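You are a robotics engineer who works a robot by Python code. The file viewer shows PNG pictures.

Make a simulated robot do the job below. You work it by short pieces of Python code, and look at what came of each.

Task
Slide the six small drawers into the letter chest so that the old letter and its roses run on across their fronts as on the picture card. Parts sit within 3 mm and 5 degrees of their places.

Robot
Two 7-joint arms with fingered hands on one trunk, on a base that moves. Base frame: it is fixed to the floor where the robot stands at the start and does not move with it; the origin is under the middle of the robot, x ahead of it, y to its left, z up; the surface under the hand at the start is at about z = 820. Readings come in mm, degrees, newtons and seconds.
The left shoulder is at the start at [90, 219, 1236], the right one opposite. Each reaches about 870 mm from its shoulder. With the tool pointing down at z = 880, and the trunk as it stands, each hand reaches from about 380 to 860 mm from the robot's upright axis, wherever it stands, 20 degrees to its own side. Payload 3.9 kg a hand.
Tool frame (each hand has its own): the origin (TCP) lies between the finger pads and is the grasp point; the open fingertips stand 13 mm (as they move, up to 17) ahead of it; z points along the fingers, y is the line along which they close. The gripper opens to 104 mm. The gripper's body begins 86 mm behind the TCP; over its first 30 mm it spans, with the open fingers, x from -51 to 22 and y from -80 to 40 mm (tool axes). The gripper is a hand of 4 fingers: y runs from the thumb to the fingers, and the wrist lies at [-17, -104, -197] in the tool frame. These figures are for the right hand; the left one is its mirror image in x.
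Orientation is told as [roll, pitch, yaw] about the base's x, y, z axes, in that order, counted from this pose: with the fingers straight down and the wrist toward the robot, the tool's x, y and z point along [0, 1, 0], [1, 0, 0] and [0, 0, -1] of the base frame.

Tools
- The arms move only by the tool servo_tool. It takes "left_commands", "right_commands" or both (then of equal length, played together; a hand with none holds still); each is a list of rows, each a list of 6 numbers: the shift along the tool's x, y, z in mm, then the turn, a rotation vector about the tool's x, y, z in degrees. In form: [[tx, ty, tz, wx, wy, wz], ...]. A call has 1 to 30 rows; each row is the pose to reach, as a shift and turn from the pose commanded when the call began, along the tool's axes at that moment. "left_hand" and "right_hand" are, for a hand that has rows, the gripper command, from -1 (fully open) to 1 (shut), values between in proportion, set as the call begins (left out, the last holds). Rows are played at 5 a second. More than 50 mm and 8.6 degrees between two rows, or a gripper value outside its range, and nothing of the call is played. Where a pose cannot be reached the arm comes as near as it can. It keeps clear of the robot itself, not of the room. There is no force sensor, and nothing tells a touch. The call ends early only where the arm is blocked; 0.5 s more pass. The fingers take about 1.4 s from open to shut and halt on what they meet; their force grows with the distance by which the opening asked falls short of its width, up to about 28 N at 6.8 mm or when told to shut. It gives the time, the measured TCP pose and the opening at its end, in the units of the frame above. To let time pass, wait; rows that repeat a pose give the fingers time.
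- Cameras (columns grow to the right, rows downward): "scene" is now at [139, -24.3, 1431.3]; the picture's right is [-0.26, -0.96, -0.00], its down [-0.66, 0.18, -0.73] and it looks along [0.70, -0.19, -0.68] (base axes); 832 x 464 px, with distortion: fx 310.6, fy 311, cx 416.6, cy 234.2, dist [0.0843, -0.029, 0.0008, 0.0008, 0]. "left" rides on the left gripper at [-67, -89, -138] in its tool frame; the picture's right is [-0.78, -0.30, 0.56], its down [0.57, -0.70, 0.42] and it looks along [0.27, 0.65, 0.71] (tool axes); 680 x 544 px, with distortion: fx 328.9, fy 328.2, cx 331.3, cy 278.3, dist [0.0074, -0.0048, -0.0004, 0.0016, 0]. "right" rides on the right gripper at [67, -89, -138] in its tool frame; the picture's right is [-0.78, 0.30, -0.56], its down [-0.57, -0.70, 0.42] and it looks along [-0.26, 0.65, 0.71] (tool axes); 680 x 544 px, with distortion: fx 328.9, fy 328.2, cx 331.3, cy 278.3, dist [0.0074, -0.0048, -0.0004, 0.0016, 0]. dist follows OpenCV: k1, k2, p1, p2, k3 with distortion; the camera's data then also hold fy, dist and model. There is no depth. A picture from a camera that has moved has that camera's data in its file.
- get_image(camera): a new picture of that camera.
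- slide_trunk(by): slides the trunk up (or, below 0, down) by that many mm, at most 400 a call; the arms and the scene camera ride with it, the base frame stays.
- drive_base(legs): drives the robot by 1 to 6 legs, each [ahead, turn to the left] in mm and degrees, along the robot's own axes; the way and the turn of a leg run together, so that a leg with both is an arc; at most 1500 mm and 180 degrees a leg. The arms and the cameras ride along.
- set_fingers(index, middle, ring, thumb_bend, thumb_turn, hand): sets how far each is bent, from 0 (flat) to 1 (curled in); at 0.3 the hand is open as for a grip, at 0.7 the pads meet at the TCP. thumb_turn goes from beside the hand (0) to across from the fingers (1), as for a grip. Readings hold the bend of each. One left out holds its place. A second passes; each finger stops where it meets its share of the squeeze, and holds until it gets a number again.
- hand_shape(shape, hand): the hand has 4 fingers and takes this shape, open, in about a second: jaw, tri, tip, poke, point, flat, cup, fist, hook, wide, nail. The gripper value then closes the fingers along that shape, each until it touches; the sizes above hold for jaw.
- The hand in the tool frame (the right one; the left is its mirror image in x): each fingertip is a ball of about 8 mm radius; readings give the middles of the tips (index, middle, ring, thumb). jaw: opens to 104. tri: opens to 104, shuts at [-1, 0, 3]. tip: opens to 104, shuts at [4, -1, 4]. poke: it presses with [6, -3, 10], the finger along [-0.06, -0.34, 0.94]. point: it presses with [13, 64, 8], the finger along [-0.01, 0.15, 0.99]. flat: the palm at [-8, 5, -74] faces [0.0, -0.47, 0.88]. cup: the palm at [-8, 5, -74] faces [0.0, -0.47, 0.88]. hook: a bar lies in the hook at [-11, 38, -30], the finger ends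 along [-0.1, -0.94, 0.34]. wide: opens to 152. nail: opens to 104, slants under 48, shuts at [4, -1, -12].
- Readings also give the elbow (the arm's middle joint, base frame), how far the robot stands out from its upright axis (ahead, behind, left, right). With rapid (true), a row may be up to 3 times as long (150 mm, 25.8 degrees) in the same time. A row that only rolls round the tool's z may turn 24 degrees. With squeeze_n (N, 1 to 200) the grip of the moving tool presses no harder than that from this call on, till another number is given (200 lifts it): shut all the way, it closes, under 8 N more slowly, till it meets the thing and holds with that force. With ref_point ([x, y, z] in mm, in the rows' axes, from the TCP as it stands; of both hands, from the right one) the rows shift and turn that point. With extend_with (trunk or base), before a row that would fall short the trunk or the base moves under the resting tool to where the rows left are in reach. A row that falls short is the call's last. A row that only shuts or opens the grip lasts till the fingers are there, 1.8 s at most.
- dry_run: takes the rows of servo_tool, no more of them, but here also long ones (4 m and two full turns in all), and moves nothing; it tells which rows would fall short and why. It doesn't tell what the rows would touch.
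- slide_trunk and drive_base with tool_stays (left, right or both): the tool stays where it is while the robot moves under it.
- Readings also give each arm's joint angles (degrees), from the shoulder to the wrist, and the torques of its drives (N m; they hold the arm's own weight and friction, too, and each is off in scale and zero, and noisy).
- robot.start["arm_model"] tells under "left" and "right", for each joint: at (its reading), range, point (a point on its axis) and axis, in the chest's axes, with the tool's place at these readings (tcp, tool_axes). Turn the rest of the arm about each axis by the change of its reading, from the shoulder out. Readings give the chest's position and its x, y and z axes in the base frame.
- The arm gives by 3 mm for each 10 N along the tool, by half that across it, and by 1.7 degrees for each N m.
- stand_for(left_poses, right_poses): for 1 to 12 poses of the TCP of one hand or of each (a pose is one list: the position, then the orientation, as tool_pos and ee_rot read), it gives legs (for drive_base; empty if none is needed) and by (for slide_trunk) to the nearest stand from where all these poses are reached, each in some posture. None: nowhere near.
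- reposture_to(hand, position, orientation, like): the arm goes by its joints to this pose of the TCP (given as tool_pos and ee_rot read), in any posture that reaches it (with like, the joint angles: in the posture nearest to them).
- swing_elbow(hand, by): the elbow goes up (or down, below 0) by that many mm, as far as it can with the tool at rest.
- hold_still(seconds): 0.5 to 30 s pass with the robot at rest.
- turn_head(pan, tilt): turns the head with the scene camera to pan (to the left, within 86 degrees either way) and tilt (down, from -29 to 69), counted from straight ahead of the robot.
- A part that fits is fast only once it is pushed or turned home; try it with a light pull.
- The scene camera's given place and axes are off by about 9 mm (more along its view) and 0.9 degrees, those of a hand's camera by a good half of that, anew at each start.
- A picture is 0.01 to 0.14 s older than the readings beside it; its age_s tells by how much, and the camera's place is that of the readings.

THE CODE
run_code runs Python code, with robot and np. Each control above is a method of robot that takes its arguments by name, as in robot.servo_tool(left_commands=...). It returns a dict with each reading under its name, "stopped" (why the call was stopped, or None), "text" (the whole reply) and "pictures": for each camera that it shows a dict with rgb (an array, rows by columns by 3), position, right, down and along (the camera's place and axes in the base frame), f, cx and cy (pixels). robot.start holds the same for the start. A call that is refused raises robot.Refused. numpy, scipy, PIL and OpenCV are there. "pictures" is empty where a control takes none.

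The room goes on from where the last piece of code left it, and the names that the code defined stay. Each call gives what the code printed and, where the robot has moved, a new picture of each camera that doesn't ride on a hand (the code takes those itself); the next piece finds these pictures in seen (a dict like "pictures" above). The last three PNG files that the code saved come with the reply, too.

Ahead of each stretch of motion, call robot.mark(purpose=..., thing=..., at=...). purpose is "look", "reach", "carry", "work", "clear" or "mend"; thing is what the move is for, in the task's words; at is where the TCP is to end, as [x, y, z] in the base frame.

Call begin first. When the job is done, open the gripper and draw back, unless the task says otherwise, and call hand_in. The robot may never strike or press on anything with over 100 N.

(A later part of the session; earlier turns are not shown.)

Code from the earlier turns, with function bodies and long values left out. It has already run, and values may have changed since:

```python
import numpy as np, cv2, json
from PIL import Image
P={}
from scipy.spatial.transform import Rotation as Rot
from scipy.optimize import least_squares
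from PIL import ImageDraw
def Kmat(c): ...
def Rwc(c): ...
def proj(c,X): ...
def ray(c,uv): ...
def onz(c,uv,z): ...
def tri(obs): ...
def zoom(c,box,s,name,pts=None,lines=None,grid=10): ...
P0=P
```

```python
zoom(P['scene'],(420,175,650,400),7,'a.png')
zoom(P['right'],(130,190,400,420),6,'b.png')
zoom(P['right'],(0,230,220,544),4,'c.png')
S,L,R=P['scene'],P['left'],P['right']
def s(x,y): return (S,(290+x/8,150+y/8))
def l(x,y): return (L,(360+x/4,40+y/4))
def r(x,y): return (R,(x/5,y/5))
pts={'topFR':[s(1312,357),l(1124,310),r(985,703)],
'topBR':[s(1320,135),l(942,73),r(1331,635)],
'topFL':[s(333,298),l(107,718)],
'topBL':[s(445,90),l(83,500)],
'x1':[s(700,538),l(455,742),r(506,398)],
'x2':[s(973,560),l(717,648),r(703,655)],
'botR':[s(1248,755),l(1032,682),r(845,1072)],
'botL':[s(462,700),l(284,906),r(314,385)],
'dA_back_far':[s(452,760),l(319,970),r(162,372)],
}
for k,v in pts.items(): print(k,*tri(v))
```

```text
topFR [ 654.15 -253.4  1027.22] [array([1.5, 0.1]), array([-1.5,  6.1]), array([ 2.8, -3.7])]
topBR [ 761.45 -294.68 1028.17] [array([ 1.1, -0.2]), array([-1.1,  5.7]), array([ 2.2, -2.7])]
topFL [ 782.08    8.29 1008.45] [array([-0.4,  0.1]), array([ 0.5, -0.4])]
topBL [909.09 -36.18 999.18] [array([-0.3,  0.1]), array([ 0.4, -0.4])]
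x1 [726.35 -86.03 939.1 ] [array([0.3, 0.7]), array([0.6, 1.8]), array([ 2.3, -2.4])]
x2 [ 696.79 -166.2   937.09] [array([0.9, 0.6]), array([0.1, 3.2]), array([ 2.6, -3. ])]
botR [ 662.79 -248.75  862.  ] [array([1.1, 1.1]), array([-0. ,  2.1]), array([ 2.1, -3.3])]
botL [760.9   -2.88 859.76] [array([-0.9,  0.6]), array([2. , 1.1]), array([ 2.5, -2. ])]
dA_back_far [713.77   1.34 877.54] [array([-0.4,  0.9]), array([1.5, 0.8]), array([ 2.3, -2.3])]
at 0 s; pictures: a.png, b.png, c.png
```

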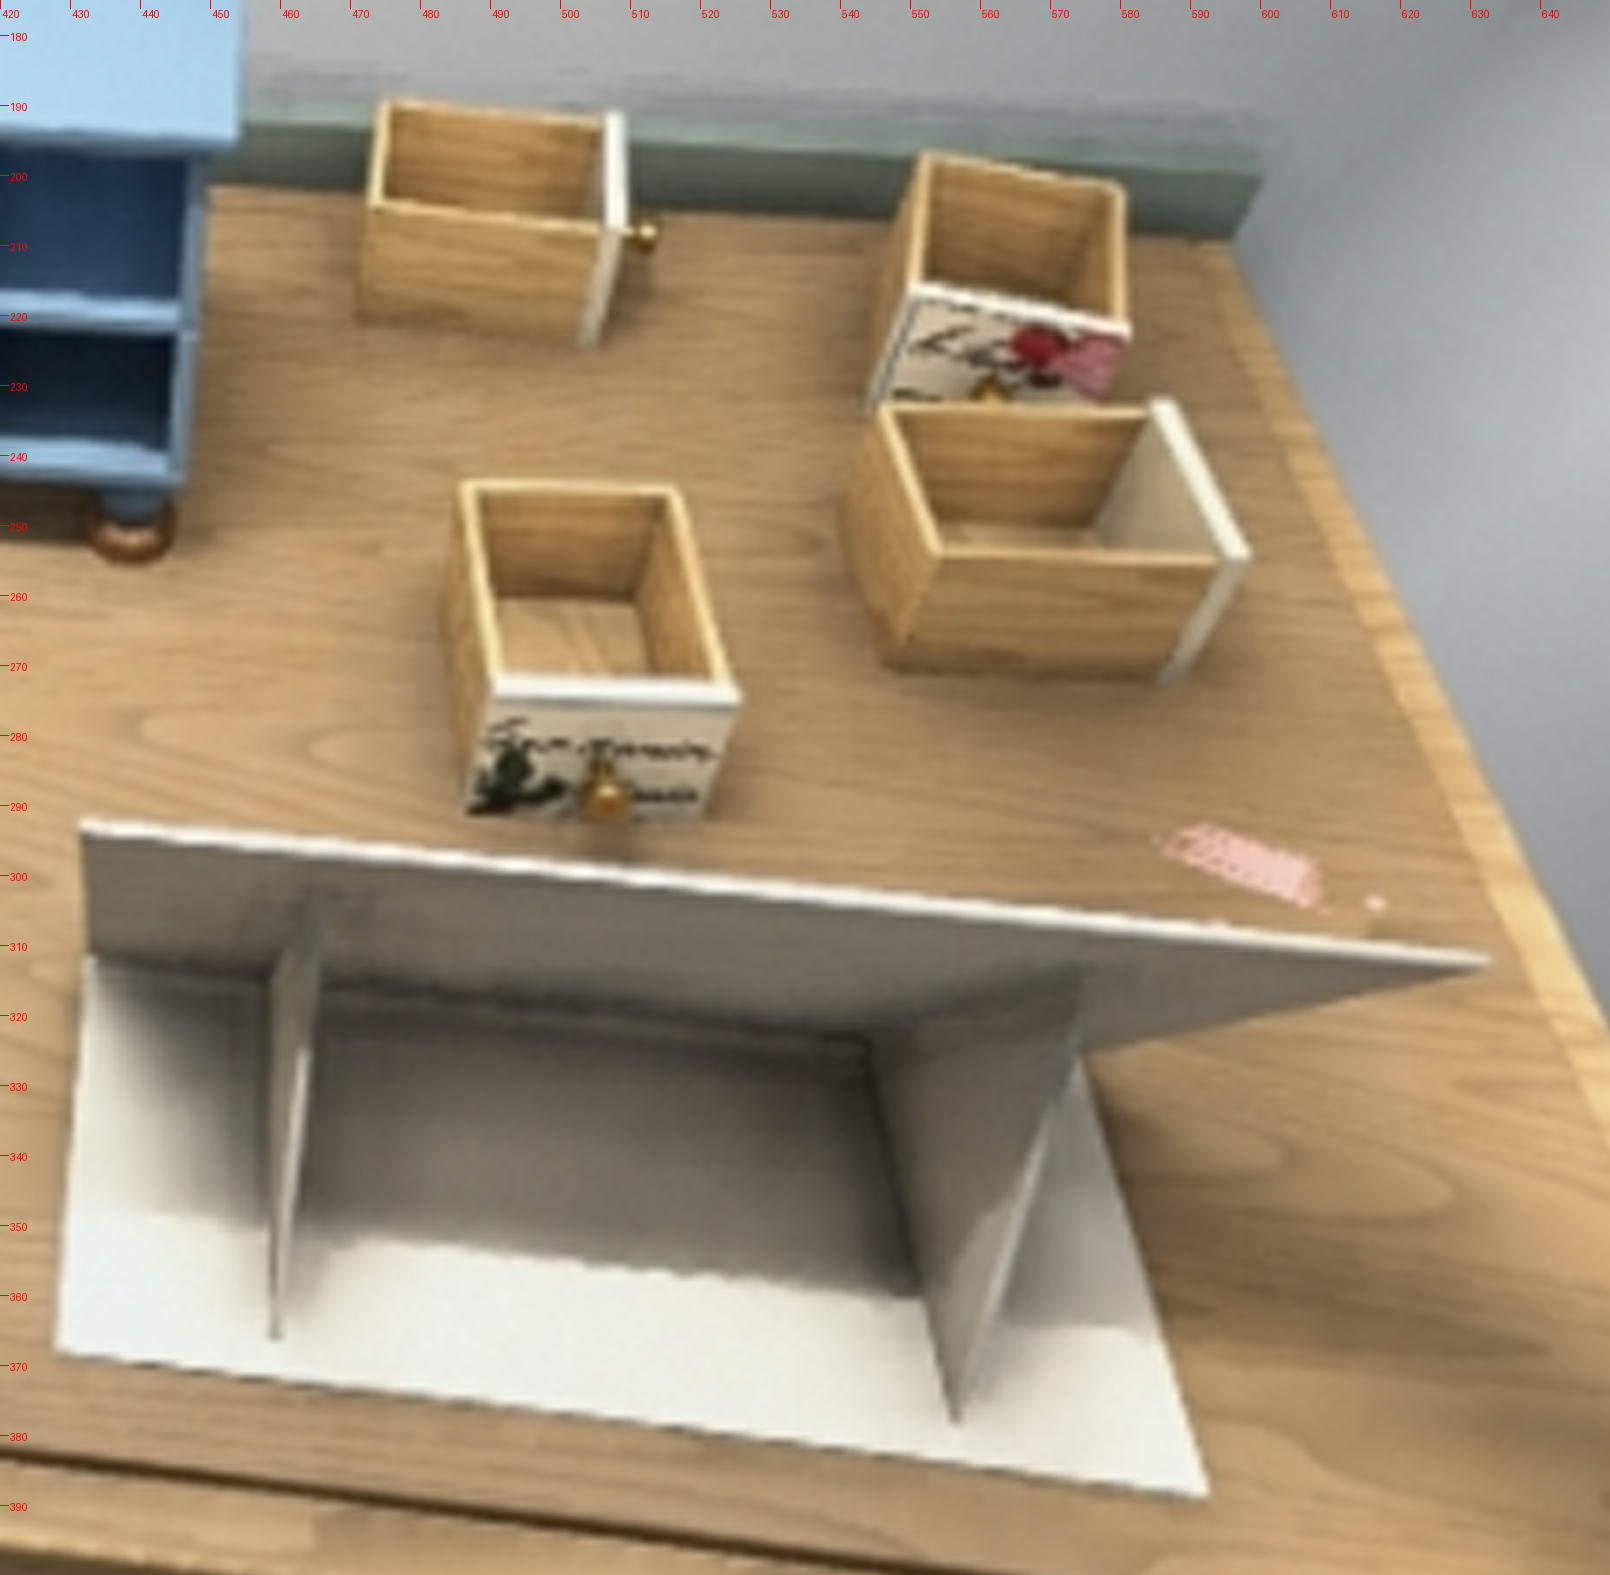

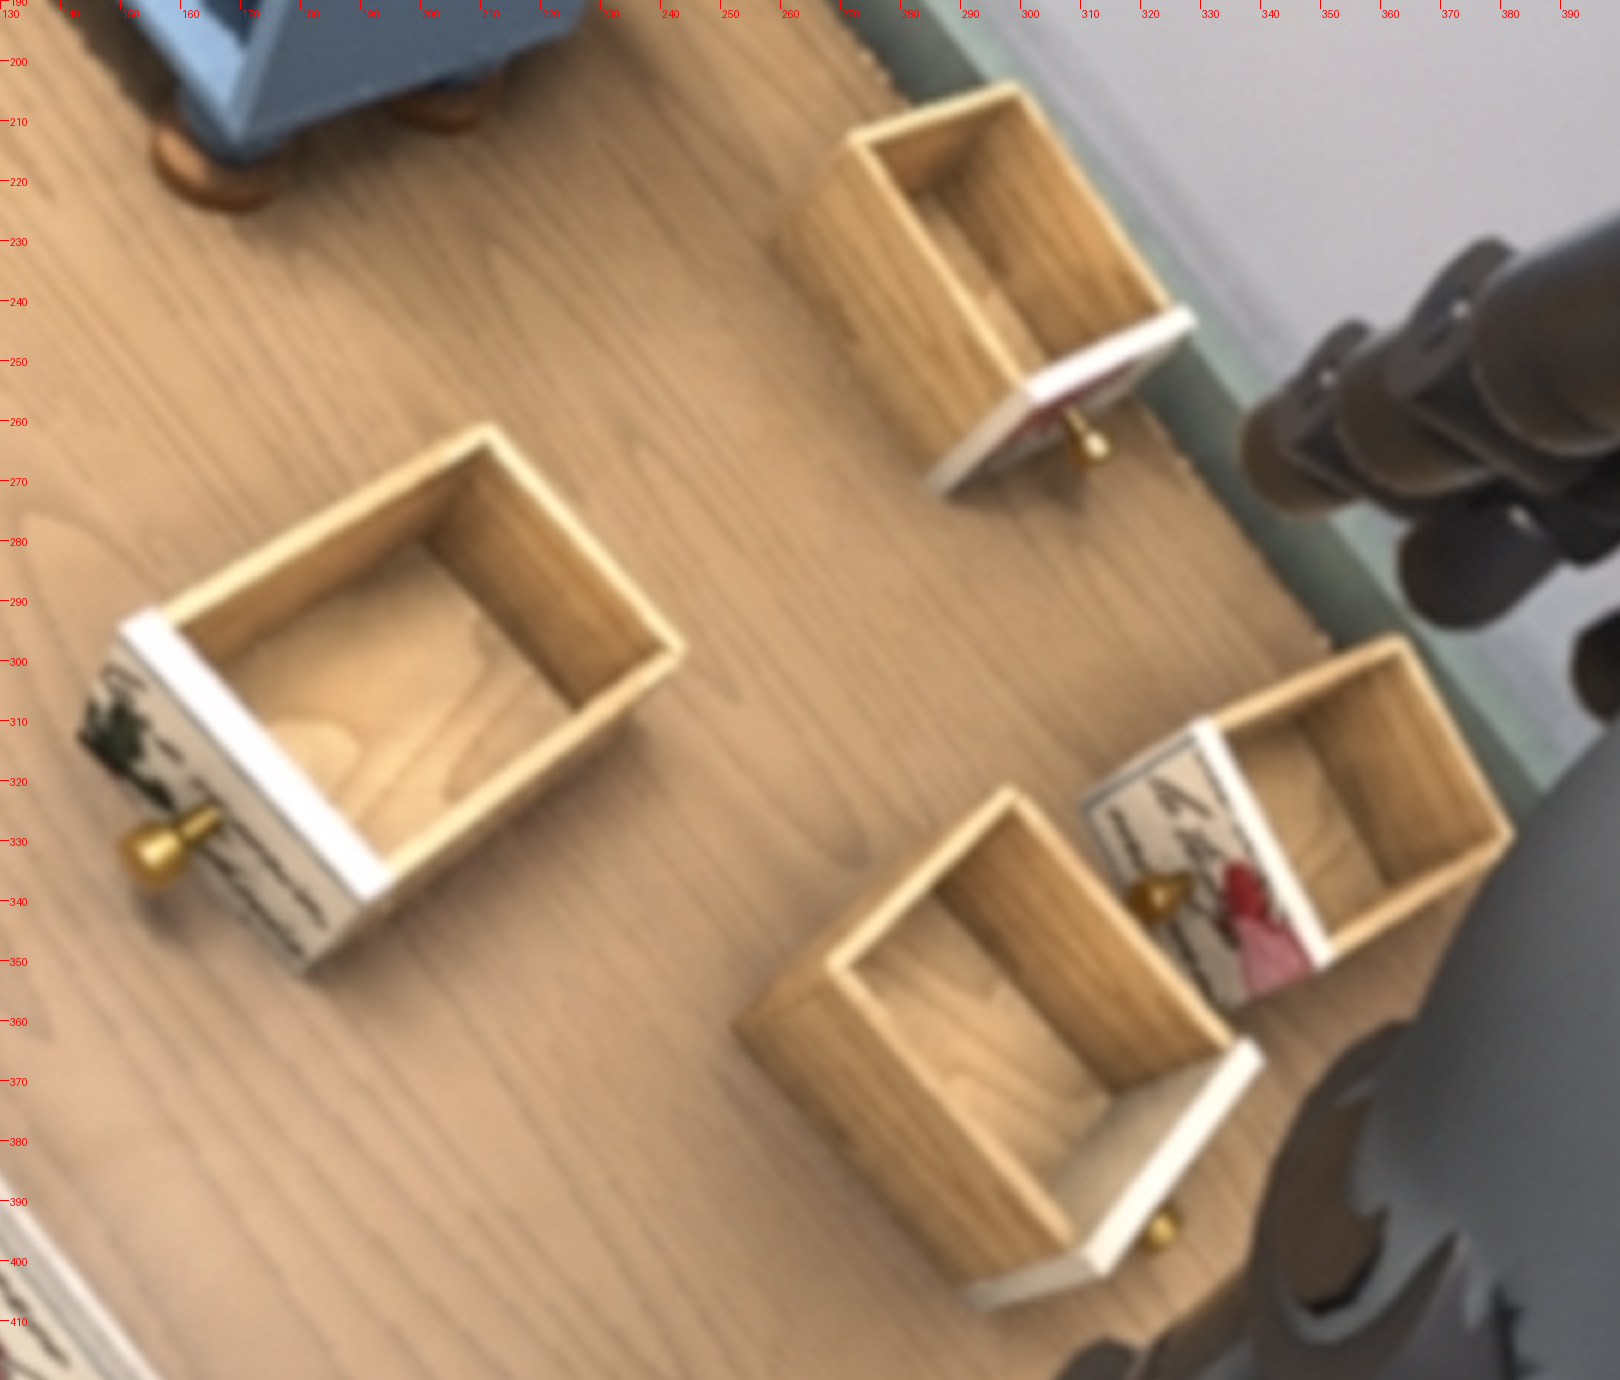

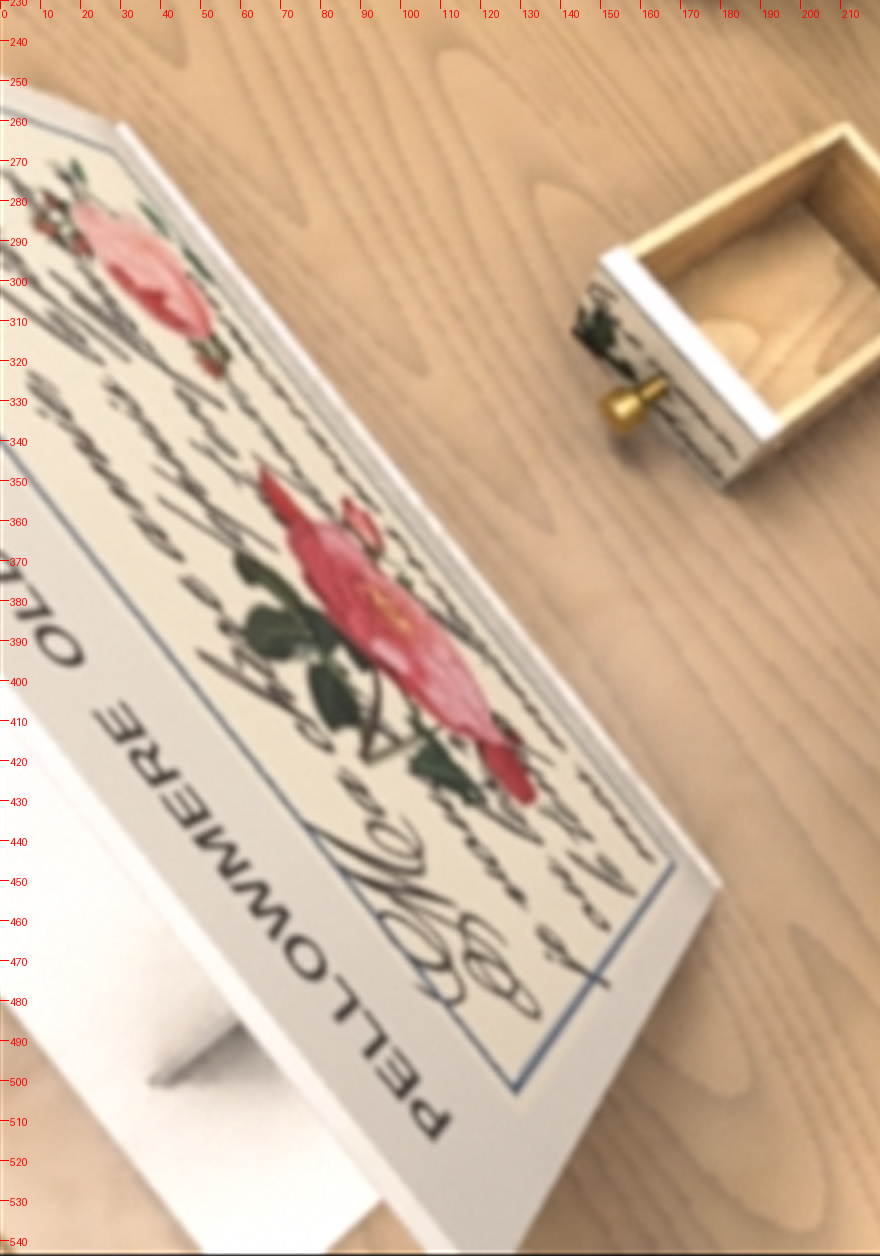

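```python
def und(c,uv):
    return cv2.undistortPointsIter(np.array(uv,float).reshape(-1,1,2),Kmat(c),np.array(c['dist'],float),None,Kmat(c),(3,50,1e-9)).reshape(-1,2)
def inter(a,b,c_,d):
    h=lambda p:np.r_[p,1.]
    x=np.cross(np.cross(h(a),h(b)),np.cross(h(c_),h(d))); return x[:2]/x[2]
tr=inter((128.7,502.5),(0,338.5),(28.7,268),(0,256.5)); print(tr)
src=np.float32([(128.7,502.5),tr,(28.7,268),(168.7,446)])
W,H=1320,720
dst=np.float32([(40,40),(W+40,40),(W+40,H+40),(40,H+40)])
Hm=cv2.getPerspectiveTransform(src,dst)
card=cv2.warpPerspective(R['rgb'],Hm,(W+80,H+80),flags=cv2.INTER_CUBIC)
im=Image.fromarray(card); d=ImageDraw.Draw(im)
for i in (1,2): d.line([(40+W*i/3,0),(40+W*i/3,H+80)],fill=(0,200,0))
d.line([(0,40+H/2),(W+80,40+H/2)],fill=(0,200,0))
im.save('a.png')
def rect(c,quad,w=440,h=360):
    Hm=cv2.getPerspectiveTransform(np.float32(quad),np.float32([(0,0),(w,0),(w,h),(0,h)]))
    return cv2.warpPerspective(c['rgb'],Hm,(w,h),flags=cv2.INTER_CUBIC)
def s2(x,y): return (420+x/7,175+y/7)
def r2(x,y): return (130+x/6,190+y/6)
a=rect(S,[s2(493,697),s2(741,705),s2(706,820),s2(467,815)])
b=rect(R,[r2(120,632),r2(370,900),r2(303,975),r2(76,738)])
c_=rect(S,[s2(908,295),s2(1130,337),s2(1085,455),s2(865,413)])
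e=rect(R,[r2(1192,728),r2(1320,970),r2(1215,1020),r2(1077,800)])
f=rect(R,[r2(1032,402),r2(1196,322),r2(1105,415),r2(945,497)])
Image.fromarray(np.vstack([np.hstack([a,c_,f]),np.hstack([b,e,f*0])])).save('b.png')
```

```text
[-93.87 218.89]
at 0 s; pictures: a.png, b.png
```

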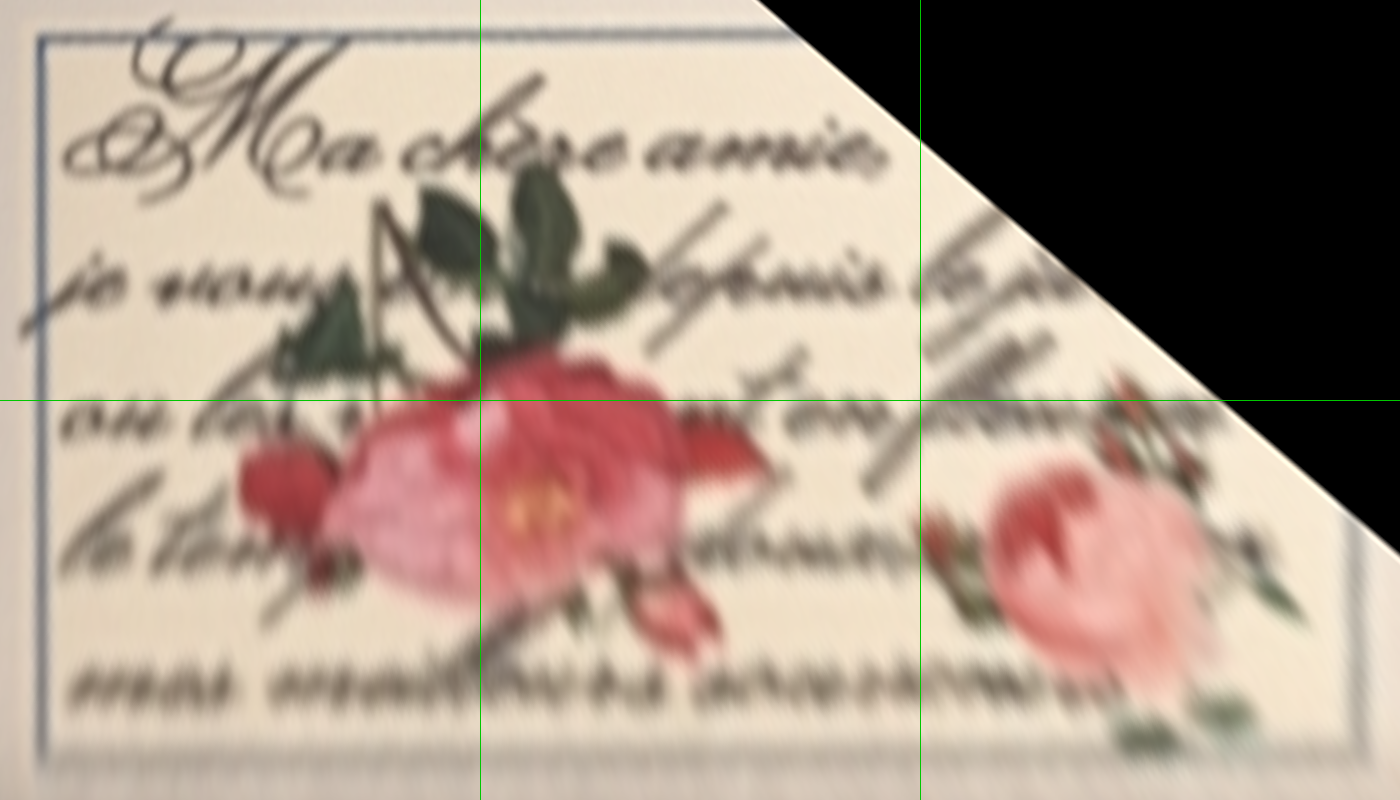

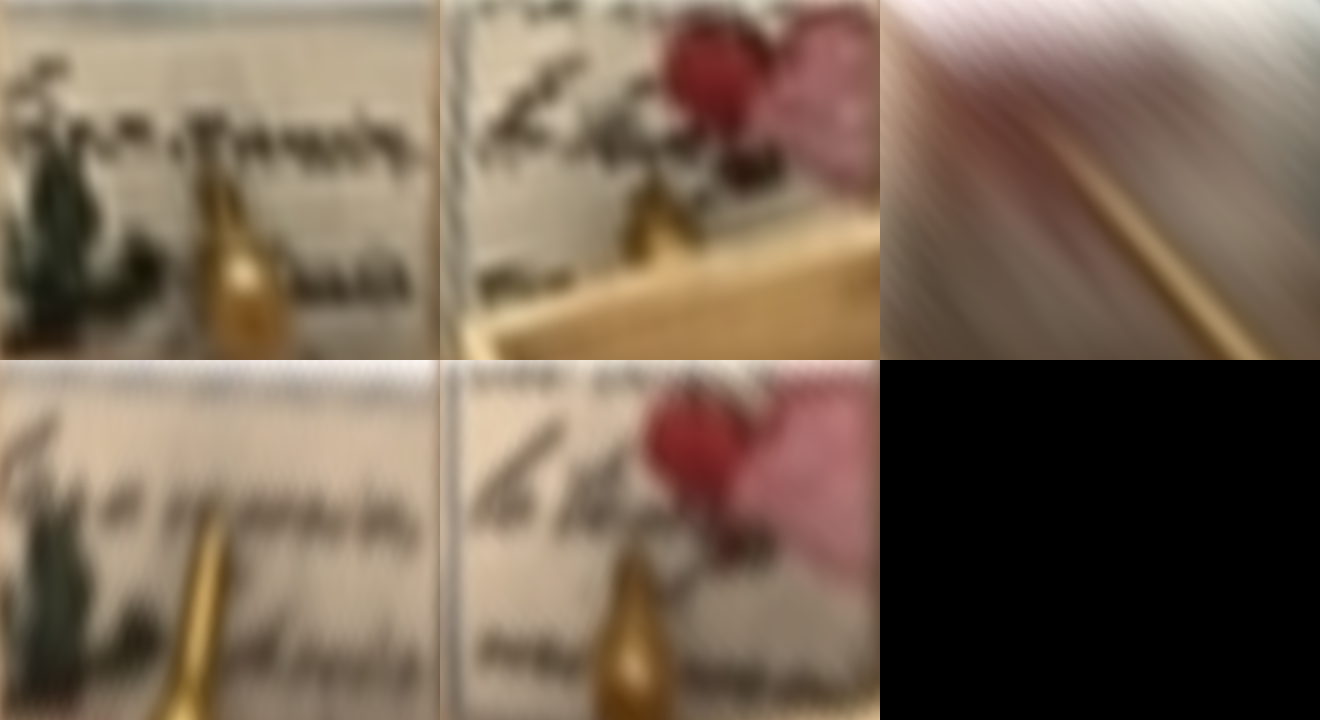

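```python
def Rz(a): return Rot.from_euler('z',a,degrees=True).as_matrix()
def corr(c,e):
    """e: 6-vector in camera axes (mm, deg)"""
    Rw=Rwc(c); d=dict(c)
    d['position']=np.array(c['position'])+Rw.T@e[:3]
    R2=(Rw.T@Rot.from_rotvec(np.radians(e[3:])).as_matrix()).T
    d['right'],d['down'],d['along']=R2
    return d
def S8(x,y): return ('scene',(290+x/8,150+y/8))
def S7(x,y): return ('scene',(420+x/7,175+y/7))
def L4(x,y): return ('left',(360+x/4,40+y/4))
def R5(x,y): return ('right',(x/5,y/5))
def R6(x,y): return ('right',(130+x/6,190+y/6))
dobs={
'C':{'FLT':[S7(493,697),R6(120,630)],'FRT':[S7(741,703),R6(370,900)],'PLT':[S7(492,677),R6(150,608)],'PRT':[S7(735,682),R6(393,878)],'RLT':[S7(460,481),R6(490,422)],'RRT':[S7(680,485),R6(689,648)],'FLB':[S7(467,815),R6(76,738)],'FRB':[S7(706,820),R6(303,975)],'K':[S7(605,797),R6(152,852)]},
'F':{'RLT':[S7(935,555),R6(826,965)],'RRT':[S7(877,402),R6(1010,785)],'FLT':[S7(1251,556),R6(1103,1275)],'FRT':[S7(1170,398),R6(1265,1060)],'FLB':[S7(1172,685),R6(983,1313)],'RLB':[S7(885,665),R6(733,1027)],'K':[R6(1160,1227)]},
'D':{'RLT':[S7(367,205),R6(848,137)],'RRT':[S7(385,100),R6(1017,80),L4(1016,148)],'FLT':[S7(625,230),R6(1032,402)],'FRT':[S7(623,112),R6(1196,322)],'FLB':[S7(597,348),R6(945,497)],'K':[S7(645,236),R6(1090,447)]},
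'E':{'RLT':[S7(922,151),R6(1402,634)],'RRT':[S7(1124,185),R6(1516,835)],'FLT':[S7(908,295),R6(1190,728)],'FRT':[S7(1130,337),R6(1320,970)],'FLB':[S7(865,413),R6(1077,800)],'K':[R6(1152,898)]},
'A':{'RLT':[S8(452,760),L4(319,970),R5(162,372)],'RRT':[S8(413,947),L4(375,1133)],'FLT':[S8(127,752),L4(94,1048)],'FRT':[S8(62,950),L4(132,1215)],'FRB':[S8(118,1082),L4(195,1253)],'RRB':[S8(447,1072),L4(417,1177)],'K':[L4(112,1162)]},
'B':{'FLT':[S8(350,316),L4(51,622)],'FRT':[S8(307,405),L4(65,733)],'FRB':[S8(345,545),L4(121,797)]}}
cobs={'topFR':[S8(1312,357),L4(1124,310),R5(985,703)],'topBR':[S8(1320,135),L4(942,73),R5(1331,635)],'topFL':[S8(333,298),L4(107,718)],'topBL':[S8(445,90),L4(83,500)],
'x1':[S8(700,538),L4(455,742),R5(506,398)],'x2':[S8(973,560),L4(717,648),R5(703,655)],'botR':[S8(1248,755),L4(1032,682),R5(845,1072)],'botL':[S8(462,700),L4(284,906),R5(314,385)],'botBR':[R5(1128,972)]}
def dpts(g):
    w,h,t,bw,bh,Ln,ko,kz=g
    return {'FLT':(0,w/2,h),'FRT':(0,-w/2,h),'PLT':(t,w/2,h),'PRT':(t,-w/2,h),'RLT':(Ln,bw/2,bh),'RRT':(Ln,-bw/2,bh),'FLB':(0,w/2,0),'FRB':(0,-w/2,0),'RLB':(Ln,bw/2,0),'RRB':(Ln,-bw/2,0),'K':(-ko,0,kz)}
def cpts(g):
    pw,Wd,zb,zt,tw,tf,tb,dp=g
    return {'topFR':(-tf,-tw/2,zt),'topFL':(-tf,tw/2,zt),'topBR':(tb,-tw/2,zt),'topBL':(tb,tw/2,zt),'x1':(0,pw/2,0),'x2':(0,-pw/2,0),'botR':(0,-Wd/2,zb),'botL':(0,Wd/2,zb),'botBR':(dp,-Wd/2,zb)}
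names='ABCDEF'
x0=np.r_[np.zeros(18),820, [76,65,8,72,62,95,18,32],[86,265,-77,85,280,8,110,100],[711,-126,938,-21.7],
 [720,100,-105],[900,50,-112],[510,-320,-20],[740,-480,68],[650,-590,-45],[560,-580,75]]
def unpack(x):
    return dict(e={'scene':x[0:6],'left':x[6:12],'right':x[12:18]},zt=x[18],dg=x[19:27],cg=x[27:35],ch=x[35:39],d={n:x[39+3*i:42+3*i] for i,n in enumerate(names)})
def res(x):
    u=unpack(x); cams={k:corr(P0[k],u['e'][k]) for k in P0}; out=[]
    dp=dpts(u['dg']); cp=cpts(u['cg'])
    for n,o in dobs.items():
        p=u['d'][n]
        for k,v in o.items():
            X=np.r_[p[:2],u['zt']]+Rz(p[2])@dp[k]
            for cn,uv in v: out+=list((proj(cams[cn],X)[0]-uv)/0.5)
    for k,v in cobs.items():
        X=u['ch'][:3]+Rz(u['ch'][3])@cp[k]
        for cn,uv in v: out+=list((proj(cams[cn],X)[0]-uv)/0.5)
    out+=list(u['e']['scene']/[5,5,7,.55,.55,.55])+list(u['e']['left']/[3,3,4,.35,.35,.35])+list(u['e']['right']/[3,3,4,.35,.35,.35])
    return np.array(out)
sol=least_squares(res,x0,loss='soft_l1'); U0=unpack(sol.x)
print(np.sqrt(np.mean(sol.fun**2)))
for k,v in U0.items(): print(k,v)
sd=np.sqrt(np.diag(np.linalg.inv(sol.jac.T@sol.jac))); print(unpack(sd))
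C0={k:corr(P0[k],U0['e'][k]) for k in P0}
ch=U0['ch']
def toch(X): return (np.atleast_2d(X)-np.r_[ch[:2],0])@Rz(ch[3])
print('bench front',toch(onz(C0['scene'],[(0,357),(400,401),(702,437)],U0['zt']-6)))
print('card base',toch(onz(C0['scene'],[s2(57,1350),s2(1208,1497),s2(90,958)],U0['zt'])))
print('back rail',toch(onz(C0['scene'],[s2(250,187),s2(1228,240)],U0['zt'])))
for n in names: print(n,toch(np.r_[U0['d'][n][:2],0]),U0['d'][n][2]-ch[3])
print('robot',toch([-5.5,1.8,0]))
X,e=tri([(C0['scene'],s2(80,822)),(C0['left'],(360+1178/4,40+1196/4))]);print(X,toch(X),e)
print(toch(onz(C0['scene'],[s2(80,822),s2(1492,960)],X[2])))
```

```text
0.9486829434839856
e {'scene': array([  7.85,  -2.08, -14.48,  -0.54,  -0.58,   0.24]), 'left': array([ 1.21,  3.64,  7.01, -0.12,  0.3 ,  0.4 ]), 'right': array([ 1.15, -2.6 , -0.7 , -0.11, -0.19,  0.08])}
zt 813.7641290893489
dg [ 78.42  64.93   7.31  75.63  61.36 101.87  15.59  32.2 ]
cg [ 87.04 265.12 -77.91  89.61 280.75   6.52 107.77 110.67]
ch [ 709.17 -123.48  936.21  -21.47]
d {'A': array([ 700.51,  112.49, -104.34]), 'B': array([ 944.98,   23.97, -108.72]), 'C': array([ 514.25, -343.93,  -17.53]), 'D': array([ 769.54, -476.31,   63.83]), 'E': array([ 645.28, -576.83,  -34.45]), 'F': array([ 551.97, -588.75,   72.24])}
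{'e': {'scene': array([3.98, 3.85, 5.15, 0.21, 0.25, 0.2 ]), 'left': array([3.22, 3.46, 4.22, 0.22, 0.23, 0.24]), 'right': array([3.06, 3.77, 3.8 , 0.23, 0.21, 0.21])}, 'zt': np.float64(9.370506709260704), 'dg': array([1.29, 1.23, 0.6 , 1.29, 1.18, 1.64, 0.56, 1.13]), 'cg': array([1.56, 4.01, 1.51, 1.82, 4.24, 1.  , 1.83, 2.16]), 'ch': array([6.57, 3.35, 7.6 , 0.3 ]), 'd': {'A': array([6.73, 5.5 , 0.44]), 'B': array([10.21,  5.12,  1.18]), 'C': array([4.49, 3.81, 0.38]), 'D': array([7.66, 5.79, 0.61]), 'E': array([6.13, 6.98, 0.49]), 'F': array([5.08, 7.  , 0.41])}}
bench front [[-361.36  762.24  807.76]
 [-366.76  -63.82  807.76]
 [-357.02 -577.84  807.76]]
card base [[-303.51 -111.25  813.76]
 [-303.73 -419.32  813.76]
 [-175.92 -111.45  813.76]]
back rail [[ 243.98 -155.05  813.76]
 [ 245.22 -581.5   813.76]]
A [[-94.43 216.42   0.  ]] -82.86972071151159
B [[165.47 223.53   0.  ]] -87.24445358296808
C [[-100.7 -276.5    0. ]] 3.939675220843842
D [[ 185.32 -306.24    0.  ]] 85.30059670103805
E [[ 106.48 -445.27    0.  ]] -12.978936507383033
F [[  24.01 -490.52    0.  ]] 93.71492107204426
robot [[-710.93 -145.      0.  ]]
[ 495.72 -147.64  900.41] [[-189.8  -100.62  900.41]] [array([-3.2,  1.7]), array([ 6.6, -4.8])]
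[[-184.84 -106.95  900.41]
 [-185.09 -496.13  900.41]]
at 0 s; pictures: none, as the robot has not moved
```

```python
R0=np.array([[0,1,0],[1,0,0],[0,0,-1.]]).T   # columns: tool axes at rpy 0
def rpy2R(r): return Rot.from_euler('xyz',r,degrees=True).as_matrix()@R0
def R2rpy(R): return Rot.from_matrix(R@R0.T).as_euler('xyz',degrees=True)
def Rx(a): return Rot.from_euler('x',a,degrees=True).as_matrix()
def Ry(a): return Rot.from_euler('y',a,degrees=True).as_matrix()
CH=np.r_[ch[:2],0.]; CY=ch[3]
def fromch(p): return CH+Rz(CY)@np.array(p,float)
def toolR(yaw,tilt=0,lean=0):
    """yaw in base frame; tilt>0: fingers point forward; lean>0: hand body leans to the left of the yaw direction"""
    return Rz(yaw)@Ry(-tilt)@Rx(-lean)@R0
print(toolR(0,30,0)[:,2],toolR(0,0,30)[:,2])
def pose6(p,R): return [float(a) for a in np.r_[p,R2rpy(R)]]
for n,hand,lean in [('D','right',0),('D','right',15),('D','right',30),('D','right',45),('B','left',0),('B','left',-15),('B','left',-30),('B','left',-45),('E','right',0),('F','right',0),('A','left',0),('C','right',0)]:
    d=U0['d'][n]; p=np.r_[d[:2],872]+Rz(d[2])@[3.5,0,0]
    r_=robot.stand_for(**{hand+'_poses':[pose6(p,toolR(d[2],0,lean))]})
    print(n,lean,r_['text'])
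print(r_)
r_=robot.dry_run(right_commands=[[50,100,100,0,0,0]]); print(r_)
```

```text
[ 0.5   0.   -0.87] [ 0.   -0.5  -0.87]
D 0 legs: [[0.0, -79.7], [838.5, 0.0], [0.0, 139.7]]
by: 0.0
D 15 legs: [[0.0, -90.0], [225.0, 0.0], [0.0, 150.0]]
by: -100.0
D 30 legs: [[0.0, -90.0], [225.0, 0.0], [0.0, 150.0]]
by: -100.0
D 45 legs: [[0.0, -90.0], [75.0, 0.0], [0.0, 120.0]]
by: -200.0
B 0 legs: None
by: None
B -15 legs: None
by: None
B -30 legs: [[0.0, 45.0], [212.1, 0.0], [0.0, -75.0]]
by: -200.0
B -45 legs: [[0.0, 45.0], [212.1, 0.0], [0.0, -75.0]]
by: -200.0
E 0 legs: [[0.0, -90.0], [150.0, 0.0], [0.0, 90.0]]
by: -100.0
F 0 legs: [[0.0, -90.0], [150.0, 0.0], [0.0, 90.0]]
by: -100.0
A 0 legs: [[75.0, 0.0], [0.0, -30.0]]
by: 0.0
C 0 legs: []
by: 0.0
{'stopped': None, 'text': 'legs: []\nby: 0.0', 'legs': [], 'by': 0.0, 'pictures': {}}
{'stopped': None, 'text': 'every row is in reach\nright fingertips at the last pose, as now bent (base frame): [[584.0, -370.0, 1076.0], [585.0, -393.0, 1075.0], [584.0, -417.0, 1079.0], [465.0, -382.0, 1078.0]]', 'every row is in reach': '', 'right fingertips at the last pose, as now bent (base frame)': [[584.0, -370.0, 1076.0], [585.0, -393.0, 1075.0], [584.0, -417.0, 1079.0], [465.0, -382.0, 1078.0]], 'pictures': {}}
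at 0 s; pictures: scene
```

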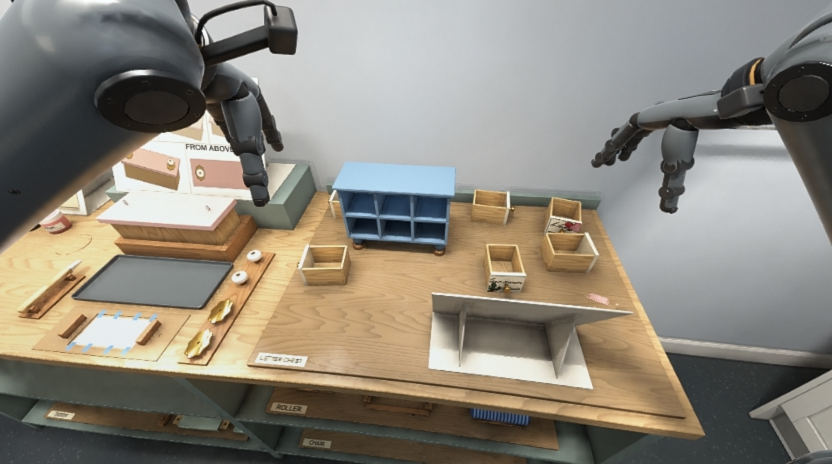

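```python
AM=robot.start['arm_model']
def rodr(a,t):
    K=np.array([[0,-a[2],a[1]],[a[2],0,-a[0]],[-a[1],a[0],0]]); return np.eye(3)+np.sin(t)*K+(1-np.cos(t))*K@K
ARM={}
for h in ('left','right'):
    m=AM[h]; ax=np.array(m['axis']); ax/=np.linalg.norm(ax,axis=1)[:,None]
    T=np.array(m['tool_axes']).T; u_,s_,v_=np.linalg.svd(T)
    ARM[h]=dict(at=np.array(m['at']),rng=np.array(m['range']),pt=np.array(m['point']),ax=ax,tcp=np.array(m['tcp']),R=u_@v_)
def fk(h,q):
    m=ARM[h]; Rm=np.eye(3); t=np.zeros(3); pts=[]; axs=[]
    for i in range(7):
        pts.append(Rm@m['pt'][i]+t); axs.append(Rm@m['ax'][i])
        Ri=rodr(m['ax'][i],np.radians(q[i]-m['at'][i]))
        t=t+Rm@(m['pt'][i]-Ri@m['pt'][i]); Rm=Rm@Ri
    return Rm@m['tcp']+t,Rm@m['R'],np.array(pts),np.array(axs)
def ik(h,p,Rt,q0,iters=60,w_null=0.0,qref=None):
    q=np.array(q0,float); rng=ARM[h]['rng']
    for it in range(iters):
        pp,RR,pts,axs=fk(h,q)
        e=np.r_[p-pp,200*Rot.from_matrix(Rt@RR.T).as_rotvec()]
        if np.linalg.norm(e)<0.05 and (w_null==0 or it>30): break
        J=np.vstack([np.cross(axs,pp-pts).T,200*axs.T])
        n=np.linalg.norm(e); e2=e*min(1,60/max(n,1e-9))
        free=np.ones(7)
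        for k in range(3):
            Jf=J*free
            Ji=Jf.T@np.linalg.inv(Jf@Jf.T+(10**2 if n>2 else 1)*np.eye(6))
            dq=np.degrees(Ji@e2)
            if w_null and it<30: dq+=free*((np.eye(7)-Ji@Jf)@(w_null*(qref-q)))
            bad=((q+dq<rng[:,0])|(q+dq>rng[:,1]))&(free>0)
            if not bad.any(): break
            free[bad]=0
        q=np.clip(q+dq,rng[:,0],rng[:,1])
    pp,RR,pts,axs=fk(h,q)
    return q,np.linalg.norm(np.r_[p-pp,200*Rot.from_matrix(Rt@RR.T).as_rotvec()]),pts
for h in ('left','right'):
    q=ARM[h]['at'].copy(); 
    for q4 in (2,10,20,30,45,60):
        q[3]=q4; _,_,pts,_=fk(h,q); print(h,q4,np.linalg.norm(pts[5]-pts[1]))
    print(fk(h,np.zeros(7))[2])
# card geometry in the chest frame
top=toch(onz(C0['scene'],[s2(80,822),s2(1492,960)],1013)); print(top)
print(toch(onz(C0['right'],[(30.5,261),(180,451)],U0['zt']+10)))
# top edge of card in right cam: intersect with scene plane
for z in (990,1000,1010,1020):
    print(z,toch(onz(C0['scene'],[s2(80,822),s2(1492,960)],z)).ravel(),toch(onz(C0['right'],[(0,402),(112,541)],z)).ravel())
# green box
print('green',toch(onz(C0['left'],[(351.5,277),(349.5,211),(312,290)],U0['zt']-6)))
print(toch(onz(C0['scene'],[(292.5,228.5),(316.5,190.5)],U0['zt']-6)))
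X,e=tri([(C0['scene'],(308.5,165)),(C0['left'],(329,188))]);print(toch(X),e)
X,e=tri([(C0['scene'],(283,204)),(C0['left'],(326,250))]);print(toch(X),e)
print('rail top',[toch(onz(C0['scene'],[s2(250,122),s2(1265,170)],z)).ravel() for z in (840,850,860)])
print('wall',toch(onz(C0['scene'],[(316.5,190.5),(325,191.5)],U0['zt']-6)))
```

```text
left 2 634.8142711549991
left 10 640.1865222170337
left 20 642.5615070765057
left 30 640.0982606583409
left 45 627.3844164447278
left 60 604.0619733144509
[[  69.8   153.7     0.1 ]
 [  69.8   223.21    0.04]
 [  69.73  223.24  -86.67]
 [  99.63  223.22 -289.12]
 [  69.93  223.21 -398.16]
 [  69.95  284.75 -629.96]
 [  69.96  284.76 -684.94]]
right 2 634.8669778551377
right 10 640.5186308882819
right 20 643.2366202633439
right 30 641.1069704404047
right 45 628.870047329792
right 60 605.9882984333819
[[  69.8  -153.4     0.1 ]
 [  69.79 -222.91    0.07]
 [  69.86 -222.94  -86.63]
 [  99.63 -223.01 -289.06]
 [  69.87 -223.   -398.1 ]
 [  69.95 -284.62 -629.89]
 [  69.96 -284.62 -684.87]]
[[-265.87 -110.74 1013.  ]
 [-266.07 -419.12 1013.  ]]
[[-172.49 -115.35  823.76]
 [-172.54 -418.26  823.76]]
990 [-249.32 -109.96  990.   -249.53 -434.85  990.  ] [-265.9  -288.19  990.   -265.11 -412.73  990.  ]
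1000 [-256.52 -110.3  1000.   -256.72 -428.01 1000.  ] [-265.63 -290.37 1000.   -264.87 -411.11 1000.  ]
1010 [-263.71 -110.64 1010.   -263.92 -421.17 1010.  ] [-265.36 -292.55 1010.   -264.62 -409.48 1010.  ]
1020 [-270.91 -110.97 1020.   -271.11 -414.33 1020.  ] [-265.09 -294.72 1020.   -264.37 -407.86 1020.  ]
green [[ 66.55 326.17 807.76]
 [264.94 325.23 807.76]
 [ 66.4  438.61 807.76]]
[[ 71.01 329.01 807.76]
 [265.79 324.21 807.76]]
[[238.22 310.42 925.  ]] [array([ 0.3, -0. ]), array([-0.3,  0.2])]
[[139.84 375.12 842.83]] [array([0.5, 0. ]), array([-0.5,  0.3])]
rail top [array([ 258.82, -152.64,  840.  ,  262.22, -591.45,  840.  ]), array([ 244.98, -152.19,  850.  ,  248.33, -583.71,  850.  ]), array([ 231.15, -151.73,  860.  ,  234.44, -575.97,  860.  ])]
wall [[265.79 324.21 807.76]
 [263.29 293.47 807.76]]
at 0 s; pictures: none, as the robot has not moved
```

```python
robot.mark(purpose='look',thing='room between the base and the bench',at=[424.7,-432.3,1178.9])
r_=robot.turn_head(pan=-15.3,tilt=60)
print(r_['text'])
S1=r_['pictures'].get('scene') or robot.get_image(camera='scene')['pictures']['scene']
zoom(S1,(0,0,832,464),2,'a.png',grid=50)
```

```text
time: 1.2
left_tool_pos: [505.2, 61.4, 1240.6]
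left_ee_rot: [0.0, 0.0, 0.0]
left_finger_gap: 103.7
left_shape: jaw
left_bend: [0.3, 0.3, 0.3, 0.3, 0.98]
left_fingertips: [[-12.4, 59.7, 2.6], [10.6, 59.7, 3.9], [35.1, 59.4, 0.4], [0.1, -59.7, 0.6]]
left_joint angles: [74.0, 47.1, -34.8, 124.8, 64.3, -115.2, 74.7]
left_joint torques: [18.4, 2.13, 7.68, -0.28, -0.76, 0.3, 0.09]
left_elbow: [348.3, 357.0, 1230.6]
right_tool_pos: [424.7, -432.3, 1178.9]
right_ee_rot: [0.0, 0.0, 0.0]
right_finger_gap: 103.8
right_shape: jaw
right_bend: [0.3, 0.3, 0.3, 0.3, 0.98]
right_fingertips: [[12.4, 59.0, 2.1], [-10.7, 60.2, 4.0], [-34.7, 58.9, -0.2], [0.2, -60.2, 1.2]]
right_joint angles: [-3.1, 65.7, 42.1, 130.8, 76.1, -101.4, 22.7]
right_joint torques: [6.43, 11.6, 6.2, 0.93, -0.7, 0.66, 0.12]
right_elbow: [82.5, -495.3, 1117.7]
trunk travel left (down, up): [-675.0, 265.0]
robot x, y, heading: [-5.5, 1.8, 0.0]
stands out: [582.0, 235.0, 432.0, 568.0]
chest position: [0.7, 0.3, 1222.9]
chest axes: [[1.0, 0.0, -0.0001], [0.0, 1.0, 0.0001], [0.0001, -0.0001, 1.0]]
head pan, tilt: [-15.3, 60.0]
at 1 s; pictures: scene, a.png
```

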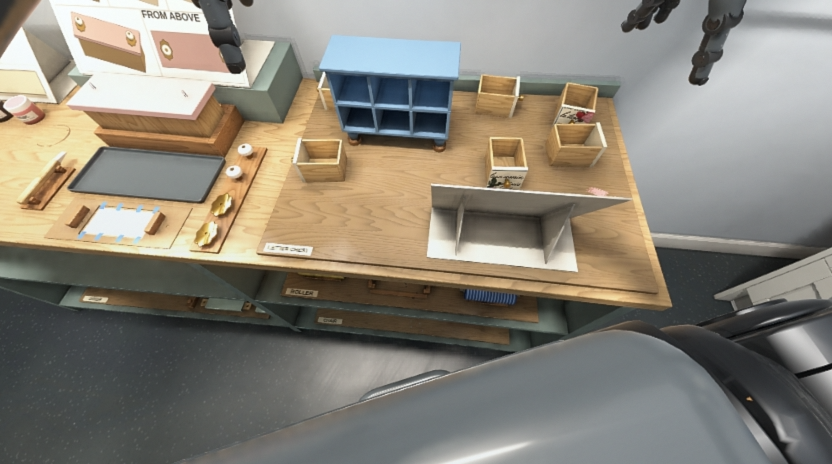

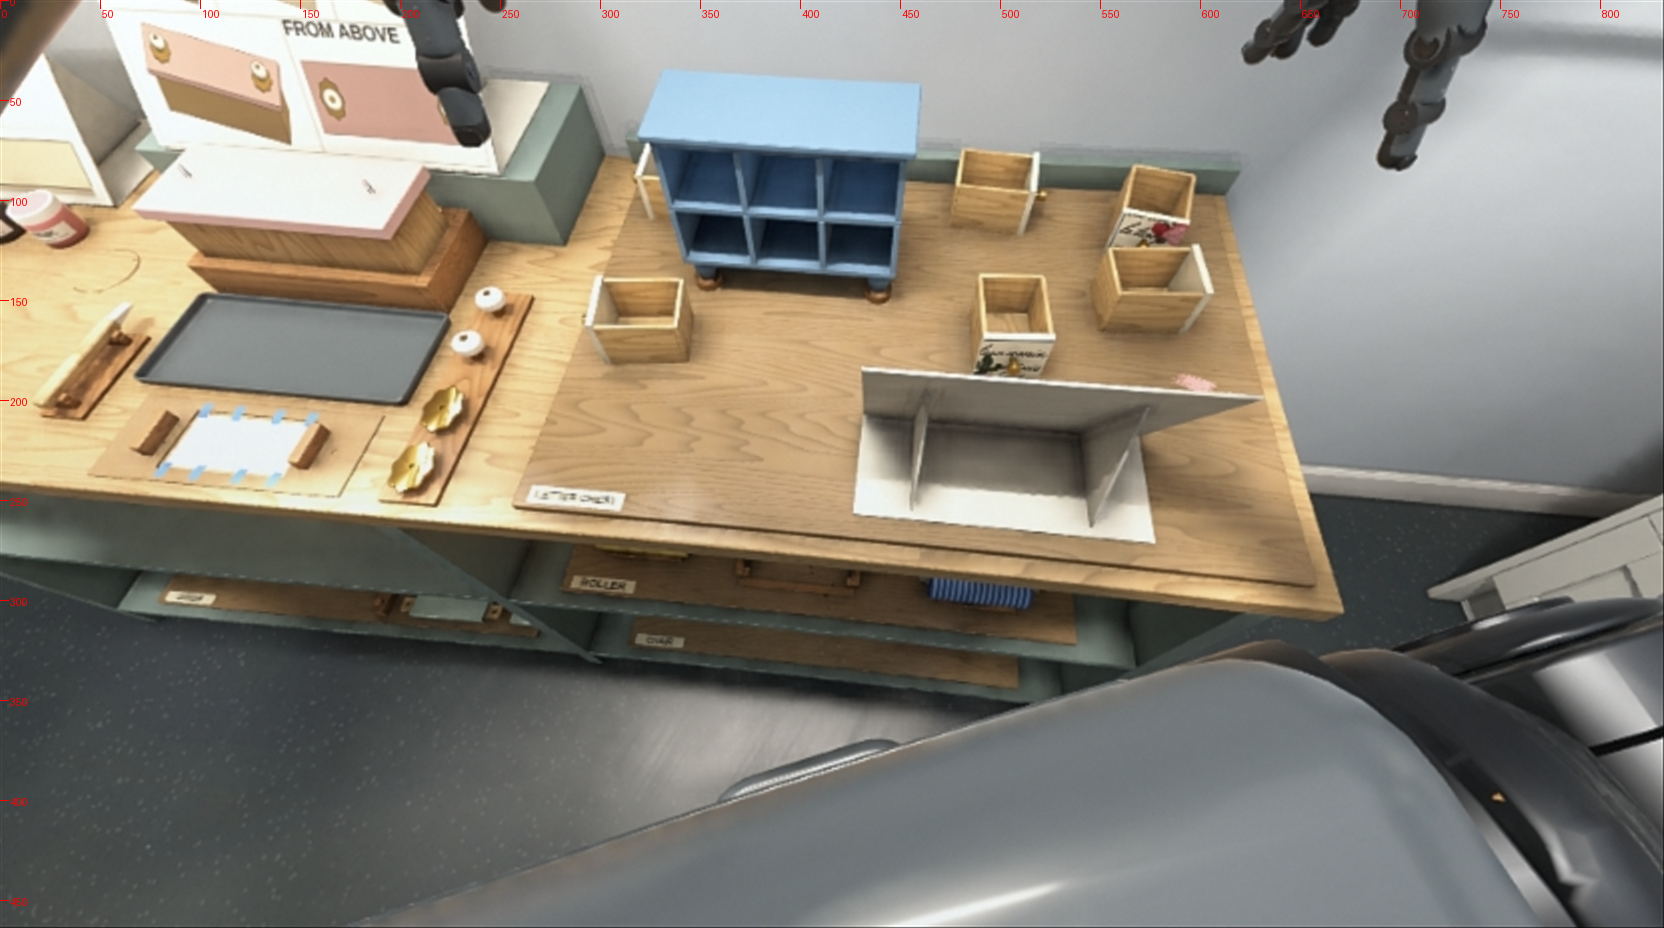

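```python
S1c=corr(S1,U0['e']['scene'])
print('shelf foot',[toch(onz(S1c,[(300,331),(530,352)],z)).ravel() for z in (0,50,100)])
def legs2pose(legs,p=(-5.5,1.8,0.)):
    x,y,h=p
    for a,t in legs:
        if abs(t)<1e-6: x+=a*np.cos(np.radians(h)); y+=a*np.sin(np.radians(h))
        else:
            rr=a/np.radians(t); x+=rr*(np.sin(np.radians(h+t))-np.sin(np.radians(h))); y-=rr*(np.cos(np.radians(h+t))-np.cos(np.radians(h))); h+=t
    return np.array([x,y,h])
import time
t0=time.time(); found={}
for hand,sg in (('right',1),('left',-1)):
  for v in (-350,-200,0,200):
    for u in (130,160,190):
        if time.time()-t0>100: break
        p=fromch([u,v,1000])
        r_=robot.stand_for(**{hand+'_poses':[pose6(p,toolR(CY+sg*70,0,0))]})
        if r_['legs'] is not None:
            b=legs2pose(r_['legs']); c_=toch(np.r_[b[:2],0])[0]
            print(hand,u,v,np.round(c_[:2]),round(b[2]-CY),r_['by'])
        else: print(hand,u,v,None)
print(time.time()-t0)
```

```text
shelf foot [array([-335.03,  435.48,    0.  , -313.49, -563.88,    0.  ]), array([-344.02,  415.68,   50.  , -323.24, -548.5 ,   50.  ]), array([-353.01,  395.89,  100.  , -332.99, -533.12,  100.  ])]
right 130 -350 [-629. -354.] 81 0.0
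right 160 -350 [-629. -354.] 81 0.0
right 190 -350 [-436. -843.] 81 0.0
right 130 -200 [-614. -187.] 81 0.0
right 160 -200 [-614. -187.] 81 0.0
right 190 -200 [-614. -187.] 81 0.0
right 130 0 [-641. -118.] 81 0.0
right 160 0 [-614. -187.] 81 0.0
right 190 0 [-614. -187.] 81 0.0
right 130 200 [-626.   49.] 81 0.0
right 160 200 [-626.   49.] 81 0.0
right 190 200 [-626.   49.] 81 0.0
left 130 -350 [-656. -285.] -69 0.0
left 160 -350 [-269. -858.] 6 0.0
left 190 -350 [-173. -901.] 6 0.0
left 130 -200 [-669.  -48.] -69 0.0
left 160 -200 [-669.  -48.] -69 0.0
left 190 -200 [ -33. -846.] 6 0.0
left 130 0 [-654.  119.] -69 0.0
left 160 0 [-654.  119.] -69 0.0
left 190 0 None
left 130 200 [-654.  119.] -69 0.0
left 160 200 None
left 190 200 None
8.50693154335022
at 1 s; pictures: scene
```

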